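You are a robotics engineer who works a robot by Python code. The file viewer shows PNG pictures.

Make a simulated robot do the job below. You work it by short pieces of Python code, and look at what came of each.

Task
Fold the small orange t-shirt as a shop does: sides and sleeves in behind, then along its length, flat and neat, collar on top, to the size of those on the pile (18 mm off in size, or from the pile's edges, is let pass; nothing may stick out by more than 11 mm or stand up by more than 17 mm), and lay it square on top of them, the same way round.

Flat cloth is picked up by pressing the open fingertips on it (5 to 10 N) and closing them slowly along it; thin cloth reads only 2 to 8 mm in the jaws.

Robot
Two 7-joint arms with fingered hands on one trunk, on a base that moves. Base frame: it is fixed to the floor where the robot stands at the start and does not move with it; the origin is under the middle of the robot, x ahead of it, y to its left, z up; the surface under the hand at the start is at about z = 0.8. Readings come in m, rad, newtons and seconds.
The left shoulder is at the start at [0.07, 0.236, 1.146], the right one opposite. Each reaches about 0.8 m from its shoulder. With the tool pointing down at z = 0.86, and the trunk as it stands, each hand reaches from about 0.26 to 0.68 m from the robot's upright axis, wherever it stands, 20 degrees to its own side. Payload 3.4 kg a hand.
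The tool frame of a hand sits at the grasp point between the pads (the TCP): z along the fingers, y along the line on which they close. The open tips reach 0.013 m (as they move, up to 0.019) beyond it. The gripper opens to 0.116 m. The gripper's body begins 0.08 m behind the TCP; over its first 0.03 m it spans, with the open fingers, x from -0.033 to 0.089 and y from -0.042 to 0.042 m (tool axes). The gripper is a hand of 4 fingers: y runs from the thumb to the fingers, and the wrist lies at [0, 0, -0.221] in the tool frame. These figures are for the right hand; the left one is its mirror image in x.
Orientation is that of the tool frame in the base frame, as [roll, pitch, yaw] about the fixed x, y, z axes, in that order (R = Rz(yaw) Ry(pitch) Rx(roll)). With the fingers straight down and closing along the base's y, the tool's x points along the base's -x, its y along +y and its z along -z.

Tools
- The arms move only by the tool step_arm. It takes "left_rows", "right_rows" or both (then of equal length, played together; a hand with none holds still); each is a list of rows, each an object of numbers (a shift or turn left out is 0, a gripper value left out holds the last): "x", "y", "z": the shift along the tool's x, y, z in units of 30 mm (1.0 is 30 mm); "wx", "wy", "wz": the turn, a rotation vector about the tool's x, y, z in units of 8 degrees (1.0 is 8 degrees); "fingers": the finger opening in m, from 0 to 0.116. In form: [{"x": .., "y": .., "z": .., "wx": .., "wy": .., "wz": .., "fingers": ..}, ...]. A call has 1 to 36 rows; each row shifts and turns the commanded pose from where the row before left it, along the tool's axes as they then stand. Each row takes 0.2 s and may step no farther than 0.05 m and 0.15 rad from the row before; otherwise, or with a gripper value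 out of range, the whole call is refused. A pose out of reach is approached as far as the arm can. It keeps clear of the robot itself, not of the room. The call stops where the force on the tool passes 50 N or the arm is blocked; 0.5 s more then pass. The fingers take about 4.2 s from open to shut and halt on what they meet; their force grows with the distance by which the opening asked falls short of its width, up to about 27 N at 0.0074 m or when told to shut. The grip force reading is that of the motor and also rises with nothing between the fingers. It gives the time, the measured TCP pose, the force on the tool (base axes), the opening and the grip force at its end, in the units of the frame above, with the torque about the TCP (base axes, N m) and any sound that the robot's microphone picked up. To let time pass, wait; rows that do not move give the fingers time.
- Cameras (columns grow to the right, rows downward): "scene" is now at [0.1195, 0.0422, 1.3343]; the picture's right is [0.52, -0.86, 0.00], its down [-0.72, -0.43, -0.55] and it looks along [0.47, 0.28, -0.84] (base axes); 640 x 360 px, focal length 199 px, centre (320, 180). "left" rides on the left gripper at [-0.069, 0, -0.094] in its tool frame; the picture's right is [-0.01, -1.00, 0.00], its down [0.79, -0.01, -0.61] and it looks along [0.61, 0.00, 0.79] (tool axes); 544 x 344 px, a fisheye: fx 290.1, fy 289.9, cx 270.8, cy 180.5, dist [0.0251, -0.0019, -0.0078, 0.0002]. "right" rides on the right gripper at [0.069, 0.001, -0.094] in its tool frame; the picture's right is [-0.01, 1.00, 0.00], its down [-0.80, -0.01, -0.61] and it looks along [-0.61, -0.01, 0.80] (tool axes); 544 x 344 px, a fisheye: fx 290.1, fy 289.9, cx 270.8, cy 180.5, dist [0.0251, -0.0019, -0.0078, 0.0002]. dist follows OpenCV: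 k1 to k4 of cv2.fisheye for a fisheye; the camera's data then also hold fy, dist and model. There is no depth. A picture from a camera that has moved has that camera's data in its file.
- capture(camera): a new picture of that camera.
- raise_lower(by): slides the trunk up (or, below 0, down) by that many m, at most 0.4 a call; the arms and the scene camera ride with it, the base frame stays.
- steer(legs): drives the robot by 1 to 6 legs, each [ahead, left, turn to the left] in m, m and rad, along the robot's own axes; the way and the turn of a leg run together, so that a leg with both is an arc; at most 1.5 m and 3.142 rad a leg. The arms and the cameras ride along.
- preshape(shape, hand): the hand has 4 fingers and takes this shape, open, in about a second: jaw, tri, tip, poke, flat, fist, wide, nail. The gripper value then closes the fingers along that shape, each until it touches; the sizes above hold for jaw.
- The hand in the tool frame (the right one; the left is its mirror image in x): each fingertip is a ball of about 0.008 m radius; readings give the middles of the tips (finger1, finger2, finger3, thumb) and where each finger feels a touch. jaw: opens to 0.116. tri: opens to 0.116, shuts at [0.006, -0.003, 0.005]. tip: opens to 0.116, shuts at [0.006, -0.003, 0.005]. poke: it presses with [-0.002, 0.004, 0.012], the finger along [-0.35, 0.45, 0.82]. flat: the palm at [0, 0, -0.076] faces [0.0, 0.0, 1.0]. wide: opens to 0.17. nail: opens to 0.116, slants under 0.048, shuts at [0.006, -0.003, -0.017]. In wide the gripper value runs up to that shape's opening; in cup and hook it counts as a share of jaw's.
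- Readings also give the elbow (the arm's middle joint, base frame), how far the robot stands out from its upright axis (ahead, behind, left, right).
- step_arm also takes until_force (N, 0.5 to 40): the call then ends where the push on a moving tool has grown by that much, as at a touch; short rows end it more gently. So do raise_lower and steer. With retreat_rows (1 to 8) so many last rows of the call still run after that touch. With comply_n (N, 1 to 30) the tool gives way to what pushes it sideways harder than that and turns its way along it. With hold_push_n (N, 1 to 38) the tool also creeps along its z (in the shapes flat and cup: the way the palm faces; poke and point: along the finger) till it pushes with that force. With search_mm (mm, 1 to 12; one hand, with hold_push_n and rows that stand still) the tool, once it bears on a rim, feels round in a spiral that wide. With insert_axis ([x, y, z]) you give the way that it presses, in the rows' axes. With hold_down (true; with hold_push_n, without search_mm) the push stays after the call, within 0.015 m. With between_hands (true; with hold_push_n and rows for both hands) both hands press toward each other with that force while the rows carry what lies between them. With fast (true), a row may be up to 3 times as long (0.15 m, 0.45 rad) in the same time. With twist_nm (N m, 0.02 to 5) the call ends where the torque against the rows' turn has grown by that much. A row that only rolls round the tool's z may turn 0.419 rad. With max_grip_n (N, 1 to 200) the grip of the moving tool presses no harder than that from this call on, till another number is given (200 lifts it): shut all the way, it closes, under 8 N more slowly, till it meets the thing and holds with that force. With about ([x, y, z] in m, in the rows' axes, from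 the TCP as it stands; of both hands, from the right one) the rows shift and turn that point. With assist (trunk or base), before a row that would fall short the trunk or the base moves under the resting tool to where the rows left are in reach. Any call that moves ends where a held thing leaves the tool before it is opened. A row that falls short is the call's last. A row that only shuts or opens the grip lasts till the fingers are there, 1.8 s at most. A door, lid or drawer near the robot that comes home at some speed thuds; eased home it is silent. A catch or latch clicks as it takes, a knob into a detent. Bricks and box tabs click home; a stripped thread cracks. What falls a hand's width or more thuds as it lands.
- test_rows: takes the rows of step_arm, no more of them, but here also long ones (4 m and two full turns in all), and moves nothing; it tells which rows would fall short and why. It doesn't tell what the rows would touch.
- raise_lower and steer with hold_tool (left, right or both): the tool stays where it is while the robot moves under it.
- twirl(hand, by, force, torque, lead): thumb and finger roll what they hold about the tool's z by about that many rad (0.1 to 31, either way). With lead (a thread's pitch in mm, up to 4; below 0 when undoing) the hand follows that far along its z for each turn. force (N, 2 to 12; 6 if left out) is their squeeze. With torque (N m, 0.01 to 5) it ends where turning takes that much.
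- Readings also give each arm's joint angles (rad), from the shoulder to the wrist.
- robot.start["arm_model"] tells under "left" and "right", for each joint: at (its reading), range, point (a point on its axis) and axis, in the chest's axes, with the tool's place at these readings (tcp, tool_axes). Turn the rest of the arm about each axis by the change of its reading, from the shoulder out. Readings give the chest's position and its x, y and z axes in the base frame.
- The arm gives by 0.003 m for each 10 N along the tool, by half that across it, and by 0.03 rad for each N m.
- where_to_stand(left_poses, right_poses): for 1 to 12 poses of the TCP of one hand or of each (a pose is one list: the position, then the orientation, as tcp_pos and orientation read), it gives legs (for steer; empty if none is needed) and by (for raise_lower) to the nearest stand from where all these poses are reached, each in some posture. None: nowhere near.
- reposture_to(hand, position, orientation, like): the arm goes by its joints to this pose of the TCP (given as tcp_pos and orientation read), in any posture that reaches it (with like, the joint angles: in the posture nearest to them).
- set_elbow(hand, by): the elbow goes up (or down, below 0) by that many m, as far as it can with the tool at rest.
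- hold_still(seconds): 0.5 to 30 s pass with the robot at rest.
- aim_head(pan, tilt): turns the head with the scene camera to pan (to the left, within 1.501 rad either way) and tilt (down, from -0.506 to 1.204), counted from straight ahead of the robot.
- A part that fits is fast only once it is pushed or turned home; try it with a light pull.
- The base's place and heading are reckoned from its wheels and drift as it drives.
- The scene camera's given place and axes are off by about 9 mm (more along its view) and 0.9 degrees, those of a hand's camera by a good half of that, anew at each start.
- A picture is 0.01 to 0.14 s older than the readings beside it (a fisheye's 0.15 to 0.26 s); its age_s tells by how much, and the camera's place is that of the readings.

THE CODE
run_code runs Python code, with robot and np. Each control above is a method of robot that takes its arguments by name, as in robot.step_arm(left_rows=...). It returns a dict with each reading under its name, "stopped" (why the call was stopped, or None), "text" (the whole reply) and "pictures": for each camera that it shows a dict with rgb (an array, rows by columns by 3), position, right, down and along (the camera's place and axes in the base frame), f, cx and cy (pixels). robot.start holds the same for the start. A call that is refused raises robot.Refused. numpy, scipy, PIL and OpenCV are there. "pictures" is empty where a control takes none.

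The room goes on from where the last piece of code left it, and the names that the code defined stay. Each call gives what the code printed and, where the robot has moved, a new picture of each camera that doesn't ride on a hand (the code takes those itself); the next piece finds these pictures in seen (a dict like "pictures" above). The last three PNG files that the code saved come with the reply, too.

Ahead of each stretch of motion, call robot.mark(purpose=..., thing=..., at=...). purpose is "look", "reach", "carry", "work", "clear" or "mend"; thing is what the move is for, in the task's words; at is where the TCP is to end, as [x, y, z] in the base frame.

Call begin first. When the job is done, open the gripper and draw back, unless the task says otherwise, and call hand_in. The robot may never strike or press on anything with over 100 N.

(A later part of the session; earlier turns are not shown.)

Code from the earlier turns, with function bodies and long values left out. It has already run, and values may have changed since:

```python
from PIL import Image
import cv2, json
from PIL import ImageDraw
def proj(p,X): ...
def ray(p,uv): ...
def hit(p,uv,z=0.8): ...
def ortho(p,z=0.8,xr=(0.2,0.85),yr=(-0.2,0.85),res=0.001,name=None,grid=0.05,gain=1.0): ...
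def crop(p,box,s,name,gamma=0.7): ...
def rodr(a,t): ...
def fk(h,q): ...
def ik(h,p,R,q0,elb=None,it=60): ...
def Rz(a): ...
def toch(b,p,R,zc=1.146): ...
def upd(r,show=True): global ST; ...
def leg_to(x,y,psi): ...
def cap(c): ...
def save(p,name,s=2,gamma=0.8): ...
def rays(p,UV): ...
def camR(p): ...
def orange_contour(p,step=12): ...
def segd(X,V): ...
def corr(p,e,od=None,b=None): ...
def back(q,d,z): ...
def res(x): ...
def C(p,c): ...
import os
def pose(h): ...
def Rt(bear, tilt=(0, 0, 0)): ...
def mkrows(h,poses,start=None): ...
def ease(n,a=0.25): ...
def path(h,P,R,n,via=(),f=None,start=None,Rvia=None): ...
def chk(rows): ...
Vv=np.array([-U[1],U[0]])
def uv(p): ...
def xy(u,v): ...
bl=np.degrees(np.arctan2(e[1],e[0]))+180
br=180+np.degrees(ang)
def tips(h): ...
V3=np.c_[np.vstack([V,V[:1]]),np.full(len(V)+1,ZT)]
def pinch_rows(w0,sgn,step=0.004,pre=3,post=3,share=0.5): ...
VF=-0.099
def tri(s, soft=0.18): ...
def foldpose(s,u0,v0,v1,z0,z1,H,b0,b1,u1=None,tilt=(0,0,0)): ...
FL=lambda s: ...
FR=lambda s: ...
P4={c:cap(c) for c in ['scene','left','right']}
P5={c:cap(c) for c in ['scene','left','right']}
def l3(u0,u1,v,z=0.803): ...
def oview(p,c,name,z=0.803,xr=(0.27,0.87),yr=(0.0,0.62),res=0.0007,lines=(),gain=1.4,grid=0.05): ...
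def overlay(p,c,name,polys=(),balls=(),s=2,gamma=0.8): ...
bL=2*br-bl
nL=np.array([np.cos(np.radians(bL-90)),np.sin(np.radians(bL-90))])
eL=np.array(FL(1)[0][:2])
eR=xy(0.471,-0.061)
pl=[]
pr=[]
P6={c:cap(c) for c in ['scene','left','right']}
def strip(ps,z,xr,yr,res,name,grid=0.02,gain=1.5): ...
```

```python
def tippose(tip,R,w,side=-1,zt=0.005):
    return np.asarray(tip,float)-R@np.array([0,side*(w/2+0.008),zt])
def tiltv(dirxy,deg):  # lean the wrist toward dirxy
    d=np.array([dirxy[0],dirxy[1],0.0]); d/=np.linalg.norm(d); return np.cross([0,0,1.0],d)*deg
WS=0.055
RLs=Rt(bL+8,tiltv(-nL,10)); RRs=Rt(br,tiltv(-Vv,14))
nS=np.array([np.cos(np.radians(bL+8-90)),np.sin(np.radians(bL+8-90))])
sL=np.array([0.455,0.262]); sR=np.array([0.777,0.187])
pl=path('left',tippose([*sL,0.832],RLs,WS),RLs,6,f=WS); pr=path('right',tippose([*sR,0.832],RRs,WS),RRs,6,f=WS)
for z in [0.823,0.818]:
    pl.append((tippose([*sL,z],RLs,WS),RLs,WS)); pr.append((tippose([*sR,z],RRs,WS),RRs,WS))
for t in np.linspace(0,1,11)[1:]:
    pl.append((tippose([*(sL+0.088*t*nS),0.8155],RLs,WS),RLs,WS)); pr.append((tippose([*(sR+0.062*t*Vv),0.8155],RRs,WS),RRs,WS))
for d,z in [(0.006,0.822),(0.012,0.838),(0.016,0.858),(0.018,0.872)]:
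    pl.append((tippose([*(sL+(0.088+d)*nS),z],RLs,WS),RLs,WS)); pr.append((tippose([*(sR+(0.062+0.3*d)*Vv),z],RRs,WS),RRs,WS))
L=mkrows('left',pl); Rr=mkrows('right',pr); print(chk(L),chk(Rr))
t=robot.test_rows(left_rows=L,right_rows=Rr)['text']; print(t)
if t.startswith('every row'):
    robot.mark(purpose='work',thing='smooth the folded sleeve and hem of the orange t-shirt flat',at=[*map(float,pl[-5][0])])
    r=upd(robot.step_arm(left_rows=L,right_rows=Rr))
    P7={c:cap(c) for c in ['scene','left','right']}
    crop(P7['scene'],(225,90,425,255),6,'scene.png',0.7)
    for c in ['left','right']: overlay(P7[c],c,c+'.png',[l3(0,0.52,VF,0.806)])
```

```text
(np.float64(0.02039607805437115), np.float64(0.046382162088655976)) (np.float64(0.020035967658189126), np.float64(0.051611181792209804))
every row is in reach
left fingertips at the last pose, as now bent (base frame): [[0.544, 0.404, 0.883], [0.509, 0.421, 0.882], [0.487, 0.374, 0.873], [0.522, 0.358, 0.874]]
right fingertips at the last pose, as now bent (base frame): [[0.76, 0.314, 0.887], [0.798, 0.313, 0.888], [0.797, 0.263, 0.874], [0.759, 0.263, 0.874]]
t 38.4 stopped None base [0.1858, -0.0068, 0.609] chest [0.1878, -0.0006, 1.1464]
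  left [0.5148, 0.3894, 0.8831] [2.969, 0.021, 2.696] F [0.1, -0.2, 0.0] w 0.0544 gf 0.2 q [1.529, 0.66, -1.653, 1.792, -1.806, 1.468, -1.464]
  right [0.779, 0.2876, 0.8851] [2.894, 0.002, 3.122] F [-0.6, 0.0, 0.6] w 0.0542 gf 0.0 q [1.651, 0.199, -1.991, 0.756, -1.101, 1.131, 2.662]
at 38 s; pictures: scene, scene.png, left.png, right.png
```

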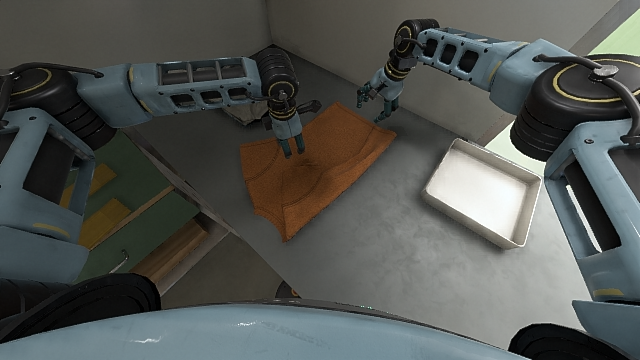

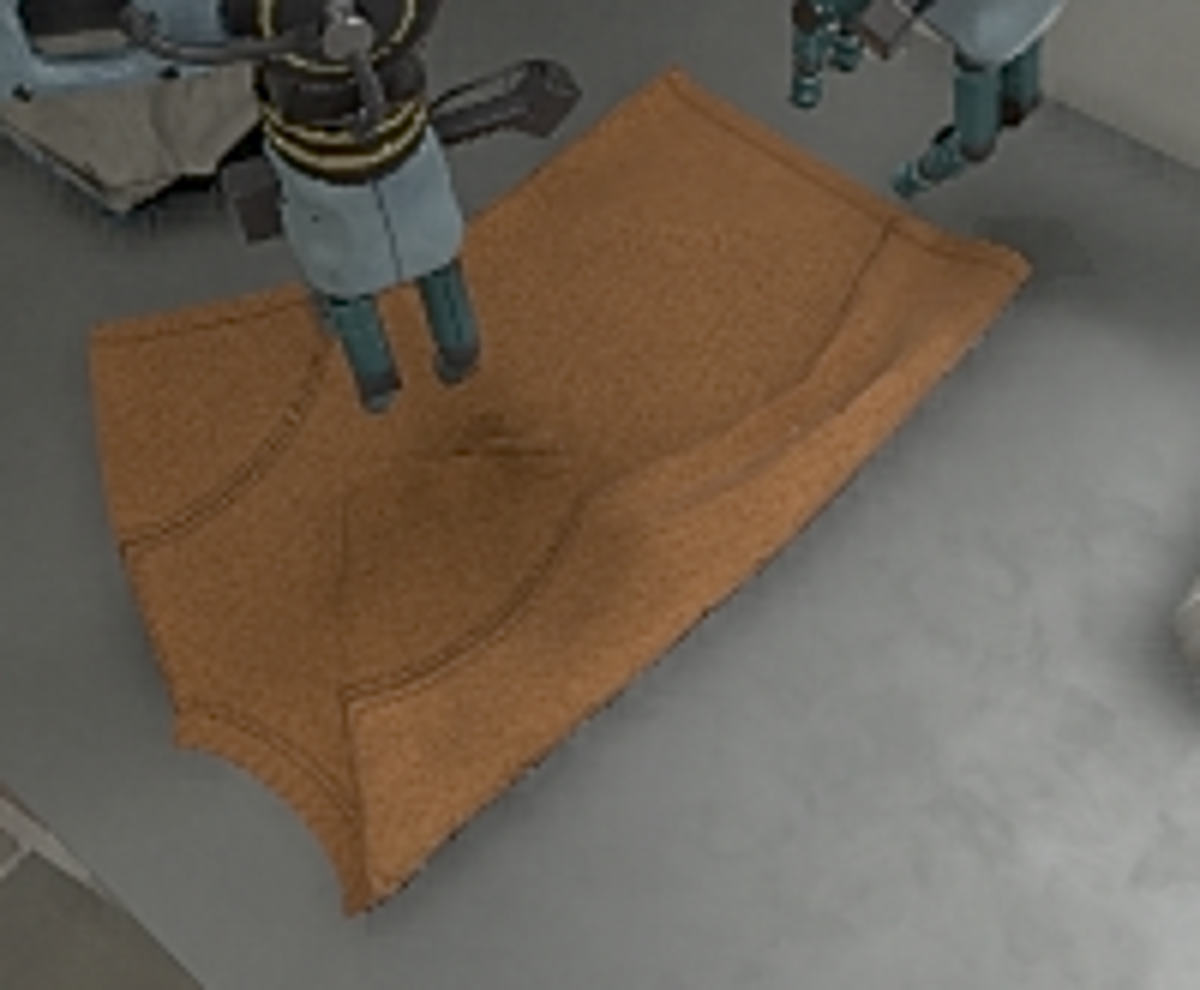

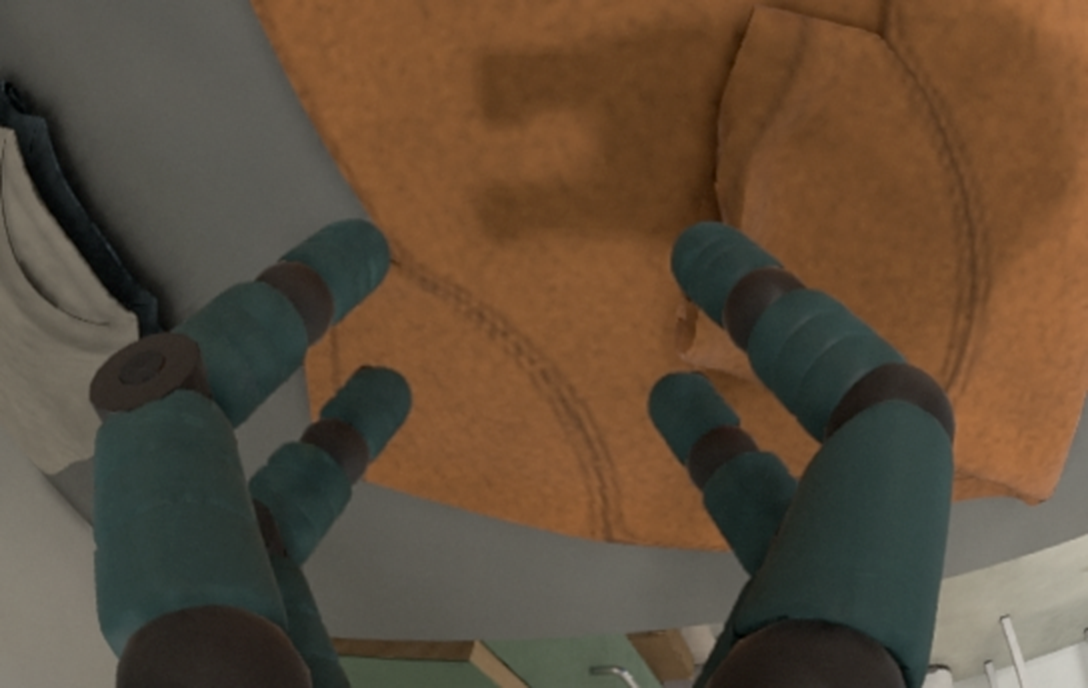

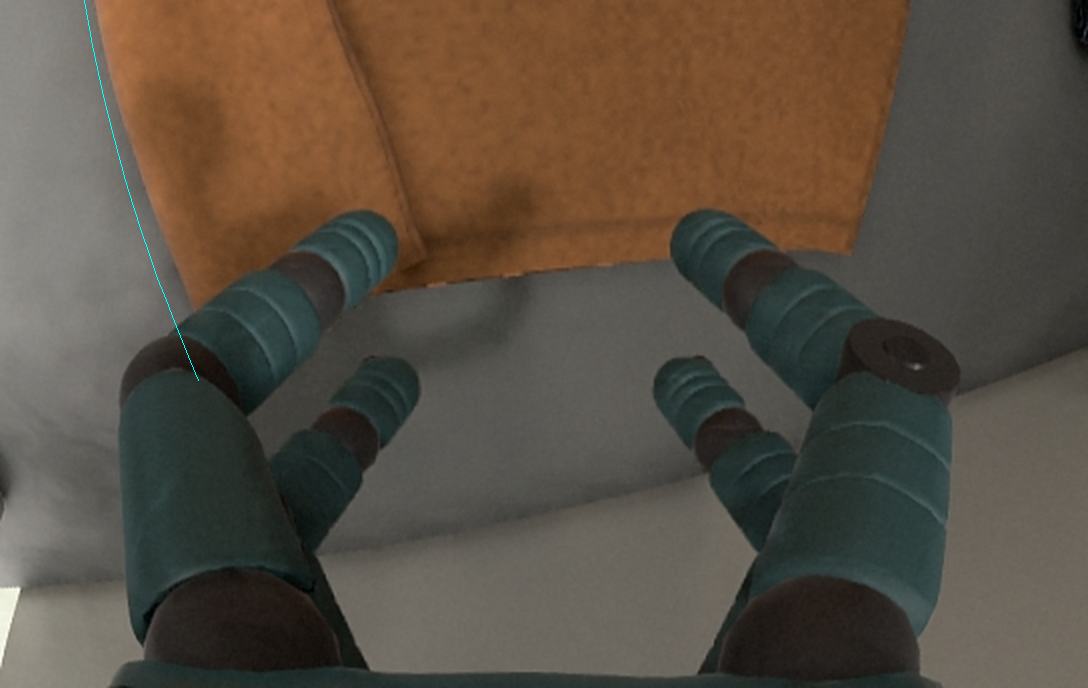

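```python
oview(P7['scene'],'scene','a.png',z=0.806,lines=[l3(-0.03,0.55,VF),l3(-0.03,0.55,-VF),V3],gain=1.7)
oview(P7['left'],'left','b.png',z=0.806,xr=(0.27,0.62),yr=(0.15,0.62),res=0.0005,lines=[l3(-0.03,0.55,VF),l3(-0.03,0.55,-VF),V3],grid=0.02)
oview(P7['right'],'right','c.png',z=0.806,xr=(0.62,0.87),yr=(0.1,0.5),res=0.0005,lines=[l3(-0.03,0.55,VF),l3(-0.03,0.55,-VF),V3],grid=0.02)
```

```text
at 38 s; pictures: a.png, b.png, c.png
```

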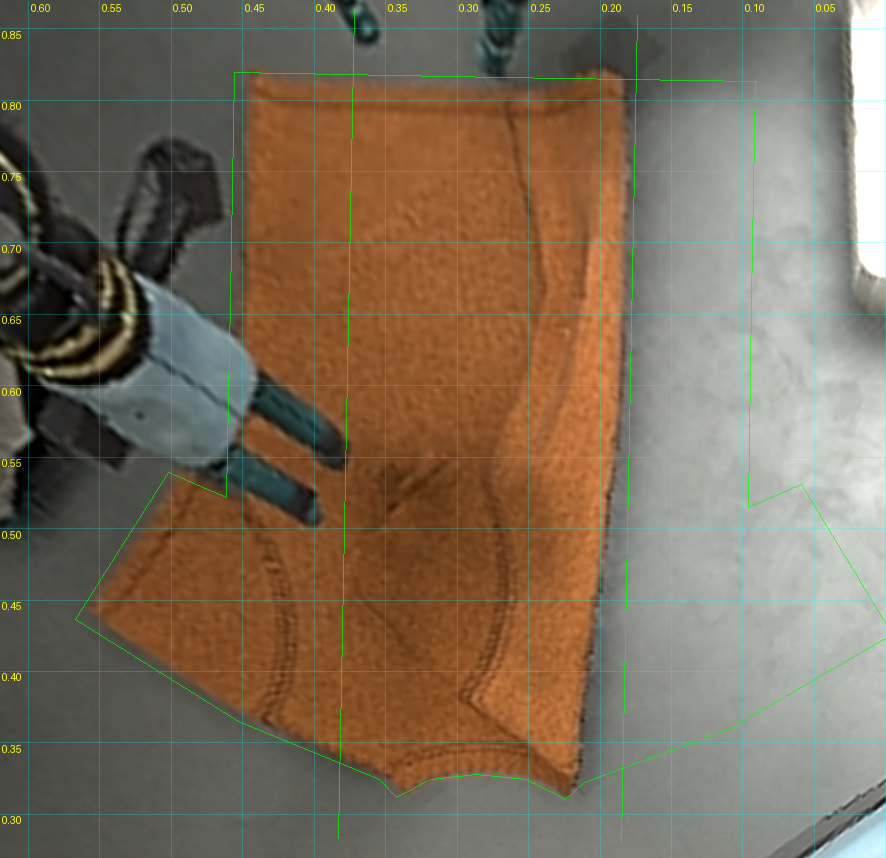

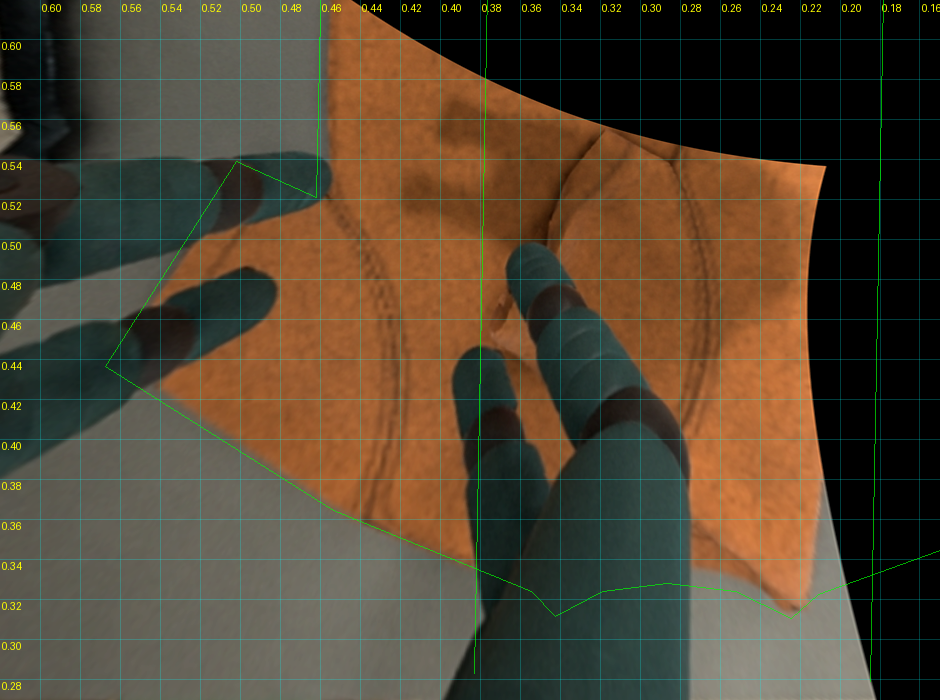

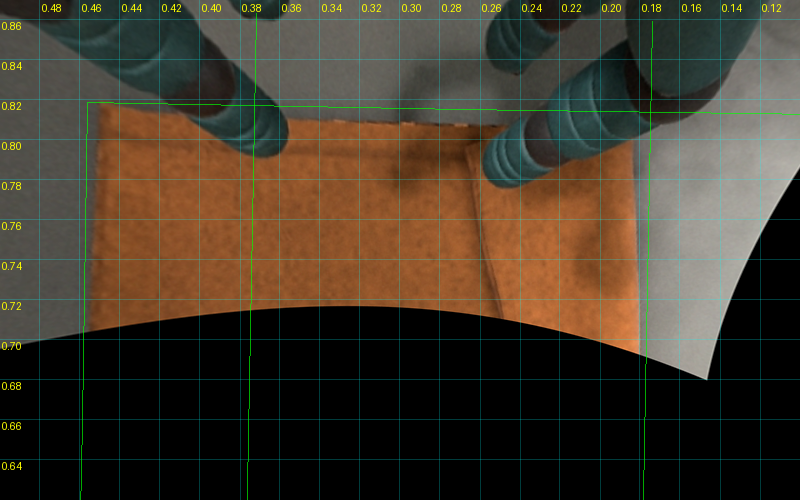

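```python
WL=0.07; bM=150
RLm=Rt(bM); RRm=Rt(br,tiltv(-Vv,12))
cL=np.array([0.450,0.305]); sR=np.array([0.772,0.235])
pl=path('left',[*cL,0.86],RLm,7,f=WL); pr=path('right',tippose([*sR,0.845],RRm,0.04),RRm,7,f=0.04)
robot.mark(purpose='mend',thing='draw the folded right side of the orange t-shirt back to its line',at=[*map(float,cL),0.82])
r=upd(robot.step_arm(left_rows=mkrows('left',pl),right_rows=mkrows('right',pr)))
P8={c:cap(c) for c in ['scene','left','right']}
for h in ['left','right']:
    T=tips(h); G=T.copy(); G[:,2]=0.814
    overlay(P8[h],h,h+'.png',[],list(G))
crop(P8['scene'],(225,90,425,255),6,'scene.png',0.7)
```

```text
t 40.4 stopped None base [0.1858, -0.0068, 0.609] chest [0.1876, -0.001, 1.1464]
  left [0.4505, 0.3044, 0.8598] [3.14, -0.002, 2.62] F [0.2, 0.3, 0.2] w 0.07 gf 0.0 q [1.45, 0.693, -1.651, 2.032, -1.728, 1.473, -1.349]
  right [0.7717, 0.2607, 0.856] [2.927, -0.002, 3.122] F [-0.9, 0.3, 0.6] w 0.04 gf 0.1 q [1.649, 0.29, -2.035, 0.922, -1.141, 1.07, 2.724]
at 40 s; pictures: scene, left.png, right.png, scene.png
```

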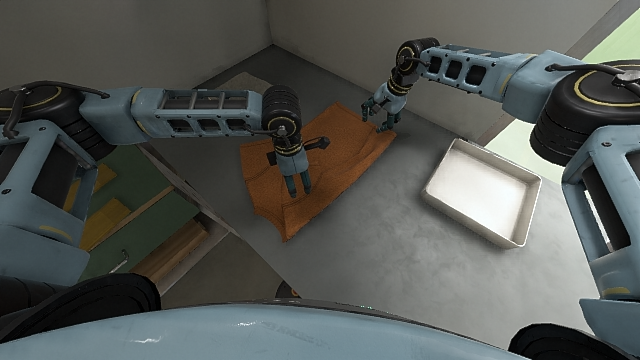

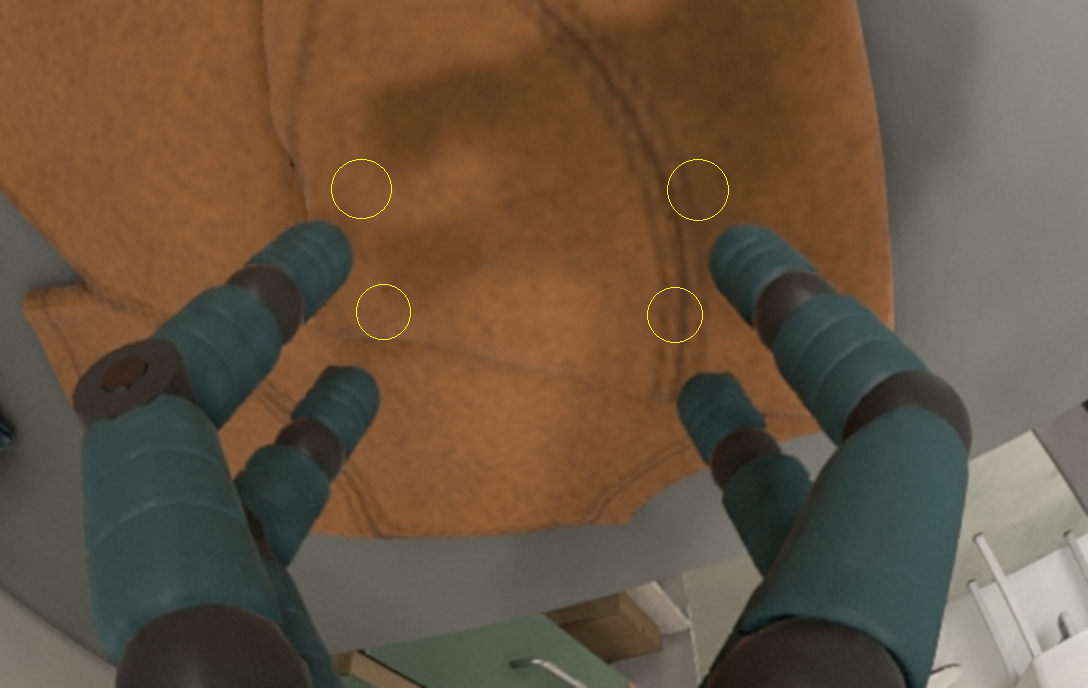

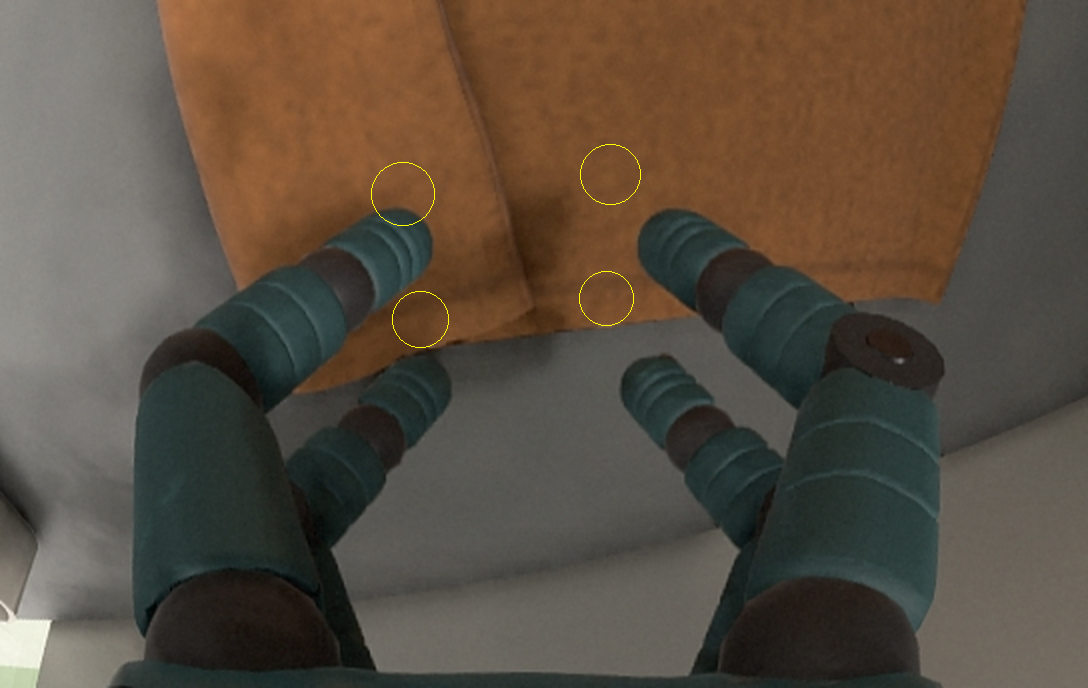

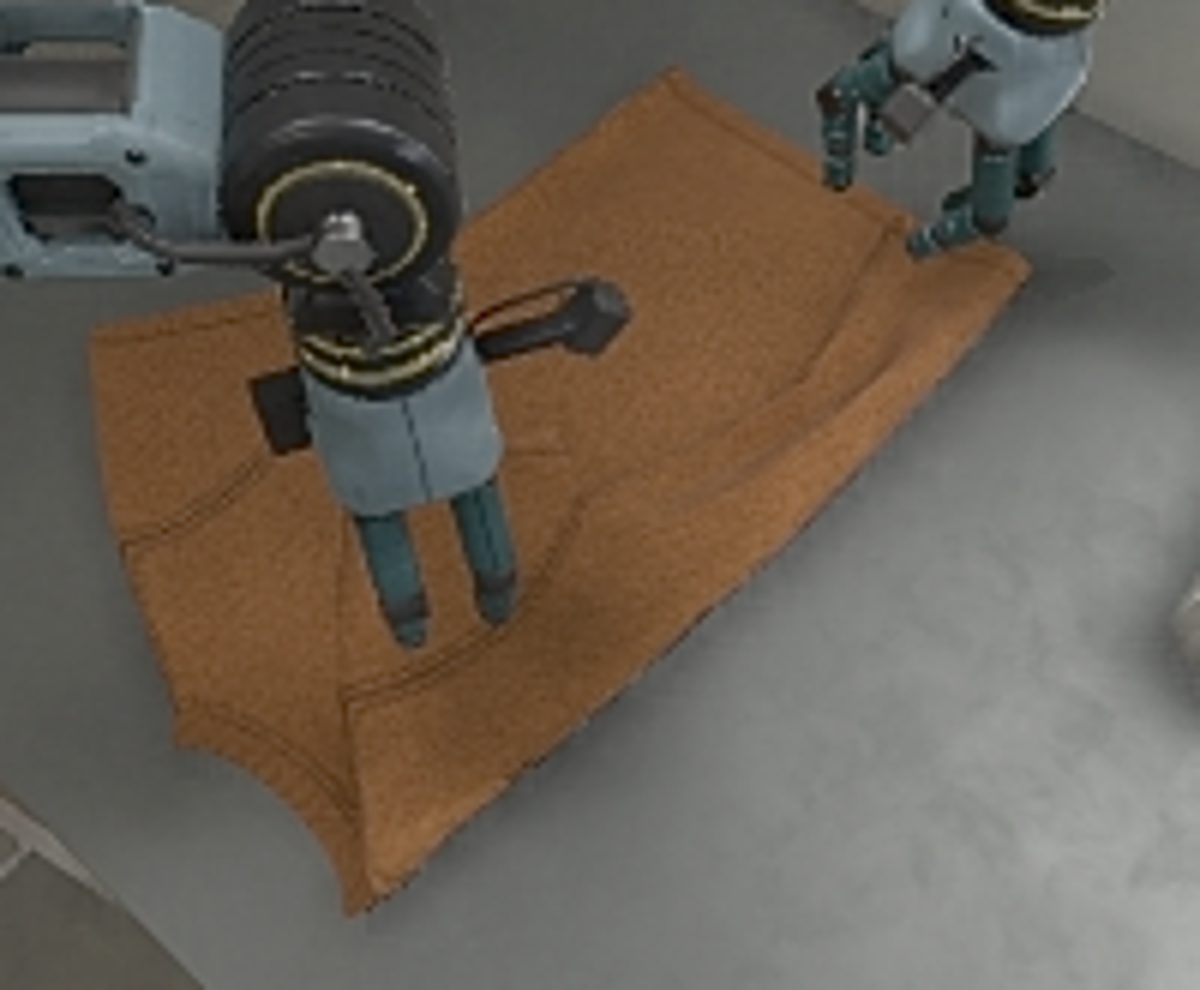

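```python
import matplotlib
```

```text
Traceback (most recent call last):
  File "code24", line 2, in <module>
    import matplotlib
ModuleNotFoundError: No module named 'matplotlib'
at 40 s; pictures: none, as the robot has not moved
```

```python
def warp(q,img,z,xr,yr,res):
    xs=np.arange(xr[1],xr[0],-res); ys=np.arange(yr[1],yr[0],-res); X,Y=np.meshgrid(xs,ys,indexing='ij')
    w=proj(q,np.stack([X,Y,np.zeros_like(X)+z],-1)).astype(np.float32)
    return cv2.remap(img,w[...,0],w[...,1],cv2.INTER_LINEAR)
def prep(p):
    im=p['rgb'].astype(np.float32); g=np.log(im[...,0]+im[...,1]+10)
    m=(im[...,0]>0.95*im[...,1]).astype(np.uint8)&(im.max(-1)>30).astype(np.uint8)
    m=cv2.erode(cv2.morphologyEx(m,cv2.MORPH_CLOSE,np.ones((3,3),np.uint8)),np.ones((5,5),np.uint8))
    return np.dstack([g,m.astype(np.float32)])
def stereo(pairs,xr,yr,res=0.001,zs=np.arange(0.796,0.845,0.001),win=6,hp=3,thr=0.45):
    qs=[C(p,c) for p,c in pairs]; ims=[prep(p) for p,c in pairs]; S=[]
    for z in zs:
        ws=[warp(q,i,z,xr,yr,res) for q,i in zip(qs,ims)]; hs=[];ms=[]
        for w in ws:
            m=(w[...,1]>0.99).astype(np.float32); g=w[...,0]*m
            h=(cv2.GaussianBlur(g,(0,0),0.7)/(cv2.GaussianBlur(m,(0,0),0.7)+1e-6)-cv2.GaussianBlur(g,(0,0),hp)/(cv2.GaussianBlur(m,(0,0),hp)+1e-6))*m
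            hs.append(np.clip(h,-0.04,0.04)); ms.append(m)
        G=lambda a:cv2.GaussianBlur(a,(0,0),win); num=0;den=0
        for i in range(len(ws)):
            for j in range(i):
                m=ms[i]*ms[j]; wt=G(m); ncc=G(hs[i]*hs[j]*m)/np.sqrt(G(hs[i]**2*m)*G(hs[j]**2*m)+1e-12); wt=wt*(wt>0.5)
                num=num+ncc*wt; den=den+wt
        S.append(num/(den+0.05))
    S=np.array(S); Z=zs[S.argmax(0)]; Z[S.max(0)<thr]=np.nan
    return Z,S.max(0)
def showZ(Z,xr,yr,res,name,z0=0.801,zmax=0.04,s=3,step=0.02):
    v=np.clip(np.nan_to_num((Z-z0)/zmax),0,1); im=cv2.applyColorMap((v*255).astype(np.uint8),cv2.COLORMAP_TURBO)[...,::-1].copy(); im[np.isnan(Z)]=0
    I=Image.fromarray(im).resize((im.shape[1]*s,im.shape[0]*s),Image.NEAREST); D=ImageDraw.Draw(I)
    for x in np.arange(np.ceil(xr[0]/step)*step+step,xr[1],step):
        i=int(round((xr[1]-x)/res)); D.text((0,i*s-5),f'{x:.2f}',fill=(255,255,255))
        for y in np.arange(np.ceil(yr[0]/step)*step+step,yr[1]-step/2,step):
            j=int(round((yr[1]-y)/res)); D.text((j*s-10,0),f'{y:.2f}',fill=(255,255,255))
            if i<Z.shape[0] and j<Z.shape[1] and not np.isnan(Z[i,j]): D.text((j*s-5,i*s-5),f'{(Z[i,j]-z0)*1000:.0f}',fill=(255,255,255))
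    I.save(name)
xr,yr=(0.3,0.6),(0.16,0.5)
Z,S=stereo([(P7['left'],'left'),(P8['left'],'left')],xr,yr); showZ(Z,xr,yr,0.001,'a.png')
xr,yr=(0.68,0.84),(0.16,0.48)
Z,S=stereo([(P7['right'],'right'),(P8['right'],'right')],xr,yr); showZ(Z,xr,yr,0.001,'b.png')
```

```text
at 40 s; pictures: a.png, b.png
```

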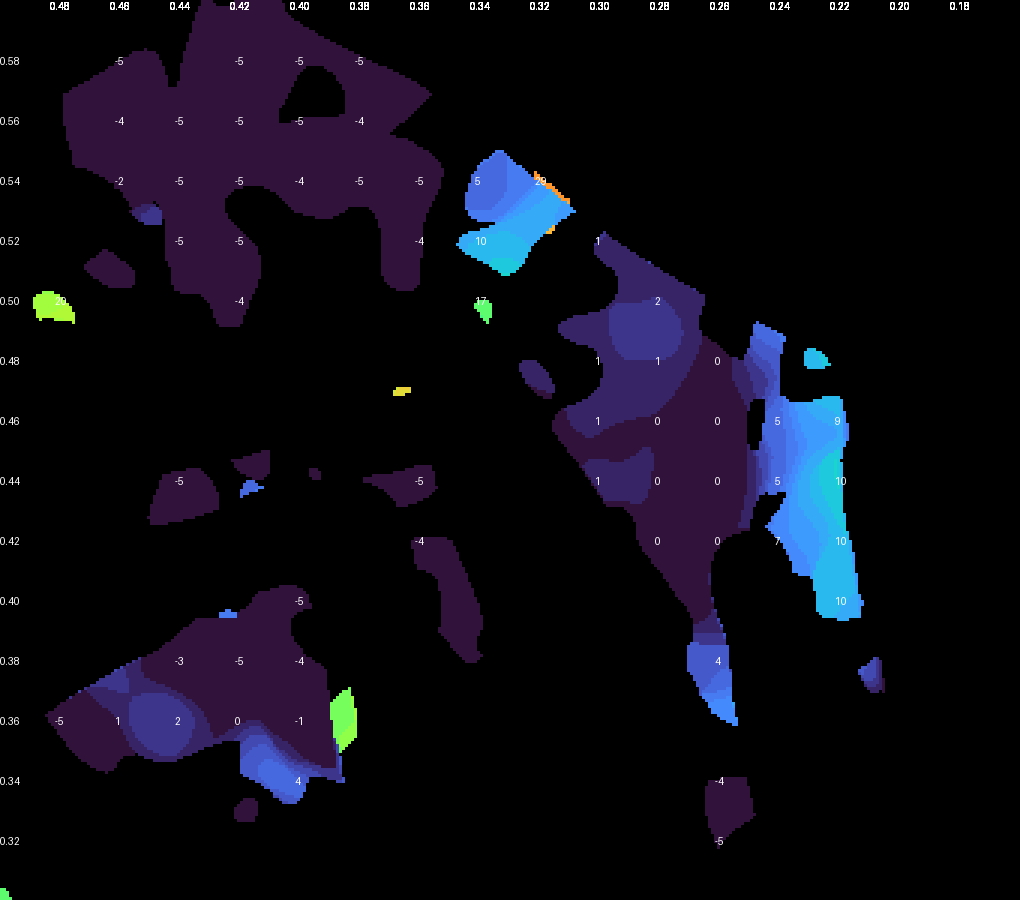

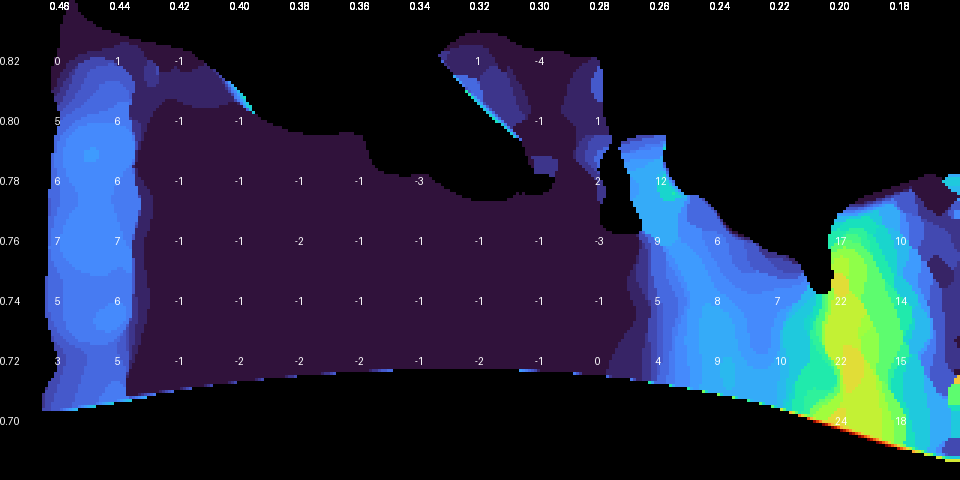

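```python
cL=np.array([0.453,0.310]); sR=np.array([0.772,0.235])
pl=[([*cL,z],RLm,None) for z in [0.847,0.834,0.825,0.8205,0.8185,0.8185,0.8185]]
pr=[(tippose([*sR,z],RRm,0.04),RRm,None) for z in [0.836,0.826,0.819,0.815,0.813,0.813,0.813]]
r=upd(robot.step_arm(left_rows=mkrows('left',pl),right_rows=mkrows('right',pr))); print(r['text'])
P9={c:cap(c) for c in ['scene','left','right']}
for h in ['left','right']: overlay(P9[h],h,h+'.png',[l3(0,0.52,VF,0.806)])
print(tips('left'),tips('right'))
```

```text
t 41.8 stopped None base [0.1858, -0.0068, 0.609] chest [0.1873, -0.0013, 1.1465]
  left [0.453, 0.3097, 0.8189] [3.14, 0.0, 2.62] F [0.5, -0.2, 2.1] w 0.07 gf 0.0 q [1.382, 0.679, -1.702, 1.974, -1.812, 1.401, -1.375]
  right [0.7727, 0.2616, 0.8242] [2.934, 0.0, 3.122] F [-0.8, -0.2, 1.8] w 0.0401 gf 0.2 q [1.576, 0.248, -2.04, 0.84, -1.148, 1.04, 2.691]
clock: 41.8
left_tcp_pos: [0.453, 0.3097, 0.8189]
left_orientation: [3.14, 0.0, 2.62]
left_wrist_force: [0.5, -0.2, 2.1]
left_mean force: [0.45, -0.14, 1.62]
left_ft_torque: [0.1, 0.01, 0.01]
left_grip_width: 0.07
left_gripper_force: 0.0
left_shape: jaw
left_fingertips: [[-0.0191, 0.0429, 0.0047], [0.0189, 0.0424, 0.0049], [0.0192, -0.0419, 0.0043], [-0.0191, -0.0432, 0.0043]]
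left_joint angles: [1.382, 0.679, -1.702, 1.974, -1.812, 1.401, -1.375]
left_elbow: [0.207, 0.482, 1.099]
right_tcp_pos: [0.7727, 0.2616, 0.8242]
right_orientation: [2.934, 0.0, 3.122]
right_wrist_force: [-0.8, -0.2, 1.8]
right_mean force: [-0.73, -0.13, 1.69]
right_ft_torque: [-0.04, -0.08, -0.01]
right_grip_width: 0.0401
right_gripper_force: 0.2
right_shape: jaw
right_fingertips: [[0.019, 0.0273, 0.0044], [-0.0195, 0.0282, 0.0042], [-0.0187, -0.0276, 0.0052], [0.0188, -0.0275, 0.0046]]
right_joint angles: [1.576, 0.248, -2.04, 0.84, -1.148, 1.04, 2.691]
right_elbow: [0.624, -0.037, 1.135]
left joints allow a turn about the tool's z of: [1.571, -4.712]
right joints allow a turn about the tool's z of: [0.349, -5.585]
trunk travel left (down, up): [-0.653, 0.287]
robot x, y, heading: [0.1858, -0.0068, 0.609]
stands out: [0.69, 0.26, 0.45, 0.35]
chest position: [0.1873, -0.0013, 1.1465]
chest axes: [[0.8214, 0.5704, -0.003], [-0.5704, 0.8214, -0.0001], [0.0024, 0.0018, 1.0]]
head pan, tilt: [0.099, 1.049]
[[0.4909 0.3374 0.8143]
 [0.4577 0.3559 0.8141]
 [0.4155 0.2829 0.8145]
 [0.448  0.2627 0.8145]] [[0.7542 0.2896 0.8255]
 [0.7928 0.2897 0.8259]
 [0.7909 0.2353 0.8134]
 [0.7534 0.236  0.814 ]]
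at 42 s; pictures: scene, left.png, right.png
```

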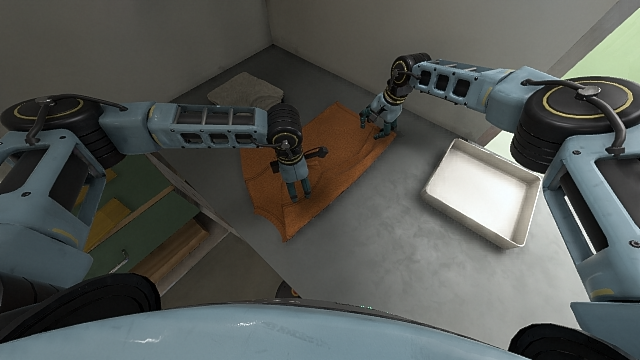

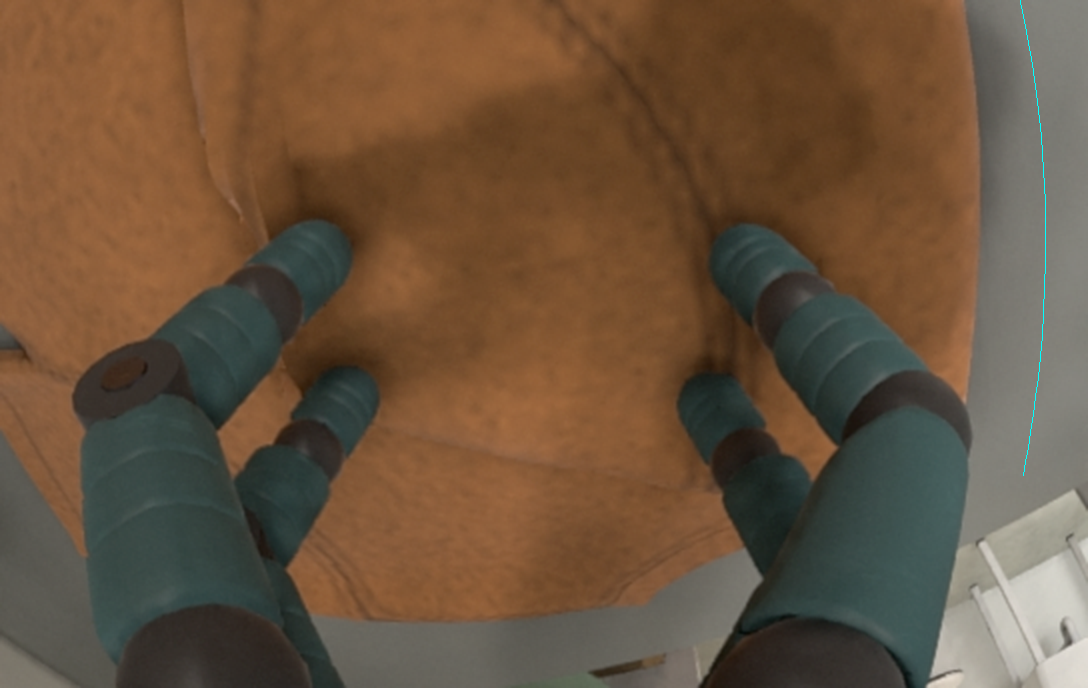

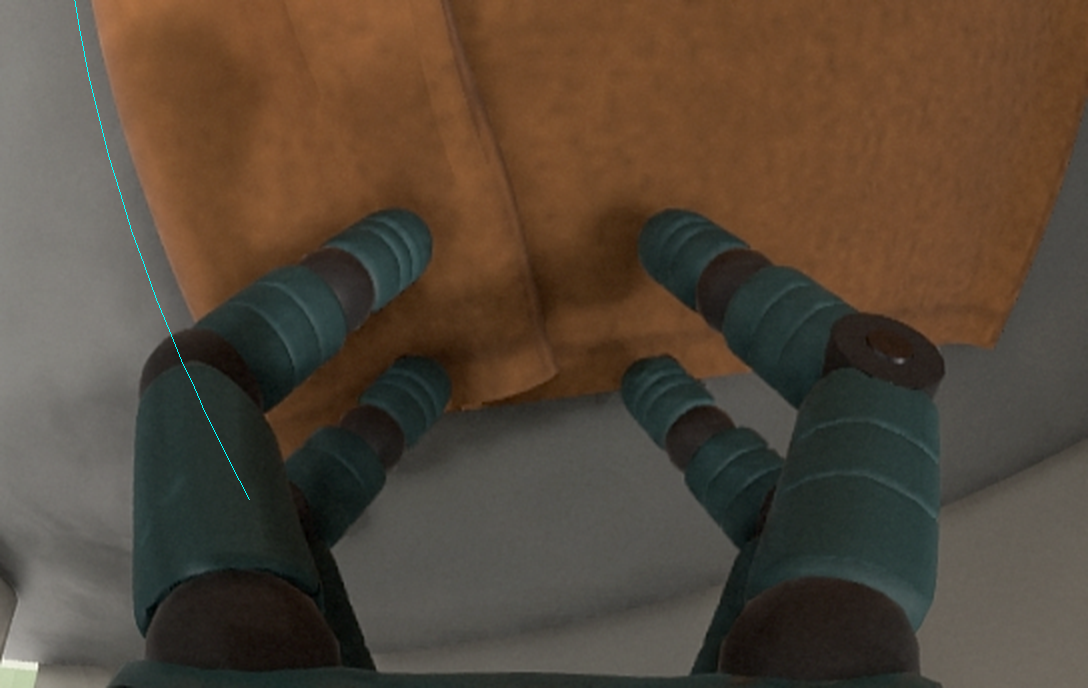

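```python
dL=np.array([-0.015,-0.044]); dR=np.array([0.003,-0.021])
DL=lambda t:([*(cL+dL*t),0.8185],Rt(bM+10*t),None)
DR=lambda t:(tippose([*(sR+dR*t),0.8133],RRm,0.04),RRm,None)
ts=0.65*ease(7)
pl=[DL(t) for t in ts]; pr=[DR(t) for t in ts]
pl[2]=(pl[2][0],pl[2][1],0.074); pl[4]=(pl[4][0],pl[4][1],0.078)
r=upd(robot.step_arm(left_rows=mkrows('left',pl),right_rows=mkrows('right',pr)))
P10={c:cap(c) for c in ['scene','left','right']}
for h in ['left','right']: overlay(P10[h],h,h+'.png',[l3(0,0.52,VF,0.806)])
oview(P10['scene'],'scene','a.png',z=0.806,lines=[l3(-0.03,0.55,VF),l3(-0.03,0.55,-VF),V3],gain=1.7)
```

```text
t 43.8 stopped None base [0.1858, -0.0068, 0.609] chest [0.1874, -0.0009, 1.1465]
  left [0.4431, 0.2813, 0.8181] [-3.142, 0.005, 2.73] F [0.3, 1.2, 1.2] w 0.0775 gf 0.1 q [1.361, 0.648, -1.702, 2.039, -1.845, 1.415, -1.166]
  right [0.7742, 0.2474, 0.8238] [2.936, 0.002, 3.122] F [-0.6, 0.6, 1.2] w 0.0397 gf 0.1 q [1.597, 0.311, -2.053, 0.929, -1.164, 1.019, 2.712]
at 44 s; pictures: scene, left.png, right.png, a.png
```

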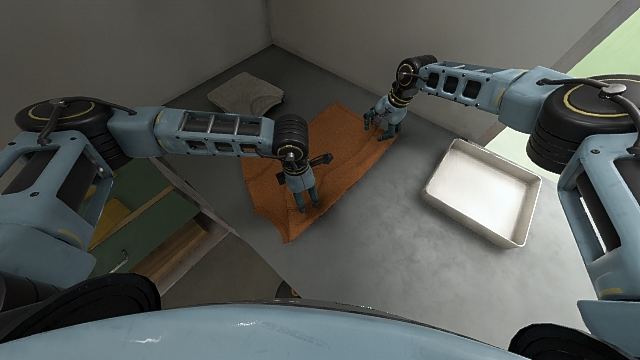

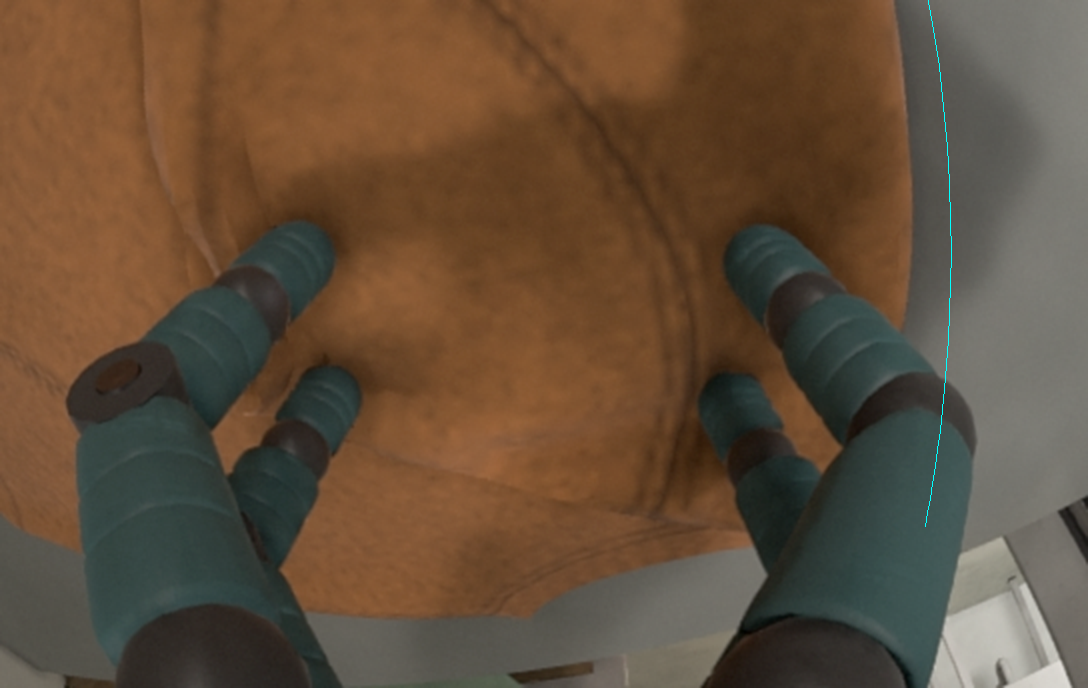

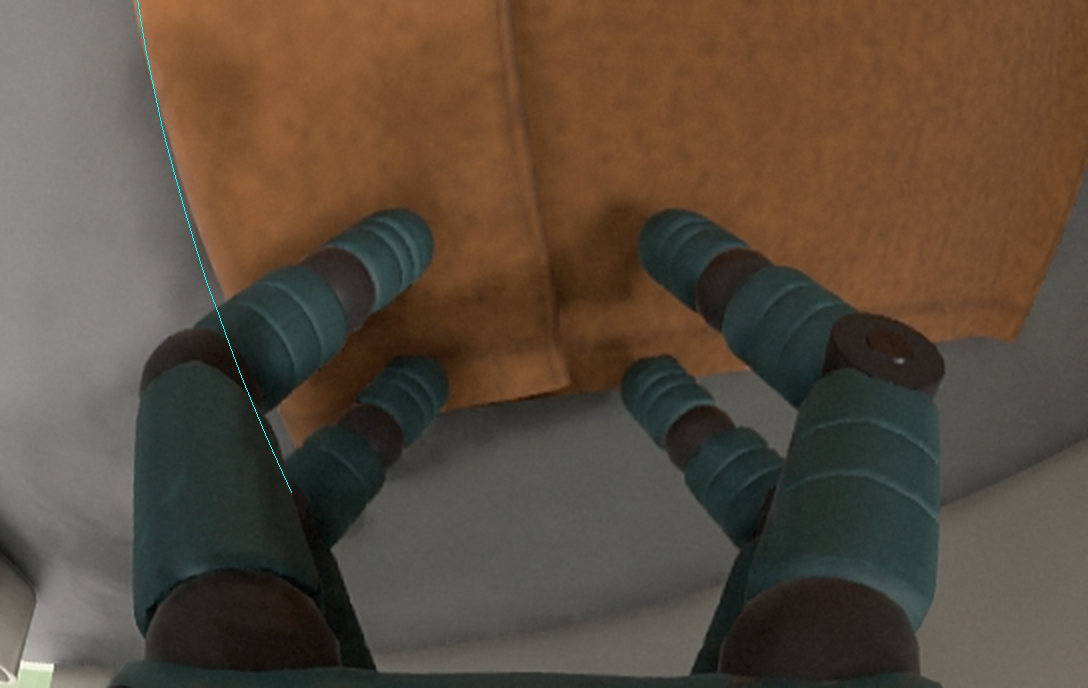

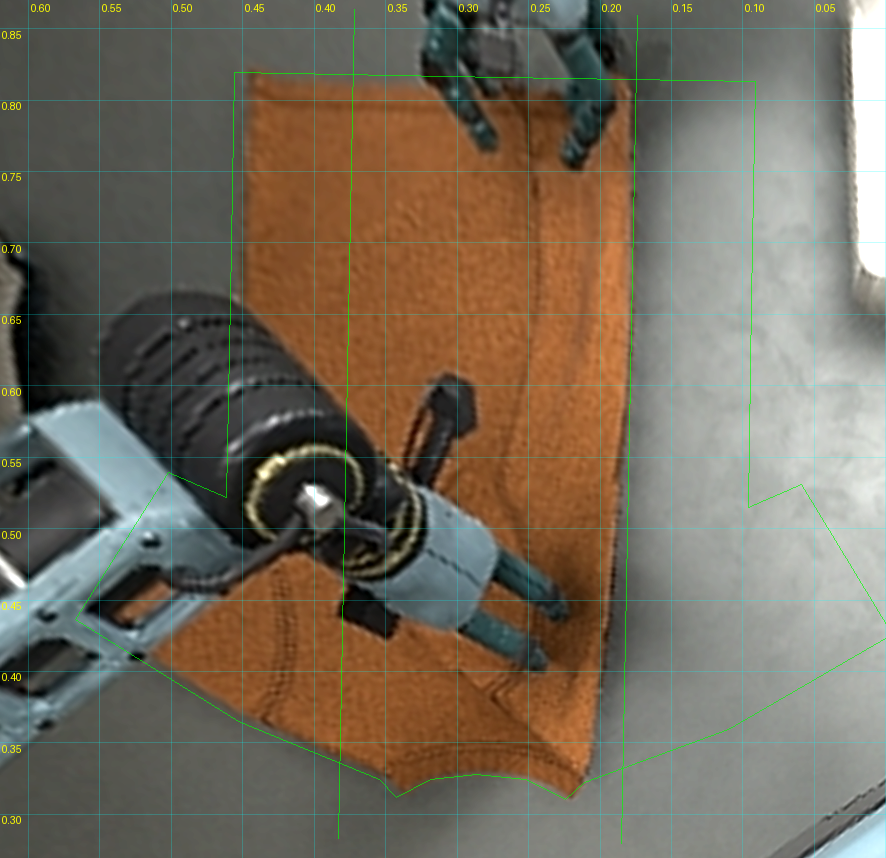

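```python
es=ease(7)
pl=[DL(0.65+0.6*t) for t in es]; pr=[DR(0.65+0.45*t) for t in es]
l1=np.array(pl[-1][0]); r1=np.array(pr[-1][0]); Rl1=pl[-1][1]
for dz in [-0.002,-0.003,-0.003]:
    pl.append((l1+[0,0,dz],Rl1,None)); pr.append((r1+[0,0,dz],RRm,None))
r=upd(robot.step_arm(left_rows=mkrows('left',pl),right_rows=mkrows('right',pr)))
P11={c:cap(c) for c in ['scene','left','right']}
pl=[];pr=[]
for dz in [0.004,0.018,0.04,0.06,0.07]:
    pl.append((l1+[0,0,dz],Rl1,None)); pr.append((r1+[0,0,dz],RRm,None))
robot.mark(purpose='clear',thing='folded right side of the orange t-shirt',at=[*map(float,pl[-1][0])])
r=upd(robot.step_arm(left_rows=mkrows('left',pl),right_rows=mkrows('right',pr)))
P12={c:cap(c) for c in ['scene','left','right']}
for h in ['left','right']: overlay(P12[h],h,h+'.png',[l3(0,0.52,VF,0.806)])
oview(P12['scene'],'scene','a.png',z=0.806,lines=[l3(-0.03,0.55,VF),l3(-0.03,0.55,-VF),V3],gain=1.7)
```

```text
t 46.5 stopped None base [0.1858, -0.0068, 0.609] chest [0.1868, -0.0015, 1.1465]
  left [0.4339, 0.2556, 0.8169] [-3.14, -0.005, 2.834] F [0.7, 1.7, 3.4] w 0.0778 gf 0.1 q [1.34, 0.6, -1.702, 2.075, -1.864, 1.44, -0.977]
  right [0.7758, 0.2384, 0.8223] [2.932, -0.005, 3.121] F [-0.4, 0.0, 5.3] w 0.0398 gf 0.1 q [1.599, 0.342, -2.053, 0.956, -1.164, 1.014, 2.707]
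t 48.2 stopped None base [0.1858, -0.0068, 0.609] chest [0.1877, -0.0013, 1.1458]
  left [0.4341, 0.2549, 0.8876] [-3.142, 0.004, 2.834] F [0.0, 0.4, -0.2] w 0.0782 gf 0.1 q [1.45, 0.625, -1.578, 2.152, -1.7, 1.555, -0.956]
  right [0.7757, 0.2377, 0.8928] [2.927, 0.0, 3.129] F [-0.5, 0.3, 0.2] w 0.0398 gf 0.1 q [1.763, 0.389, -2.07, 1.065, -1.114, 1.098, 2.737]
at 48 s; pictures: scene, left.png, right.png, a.png
```

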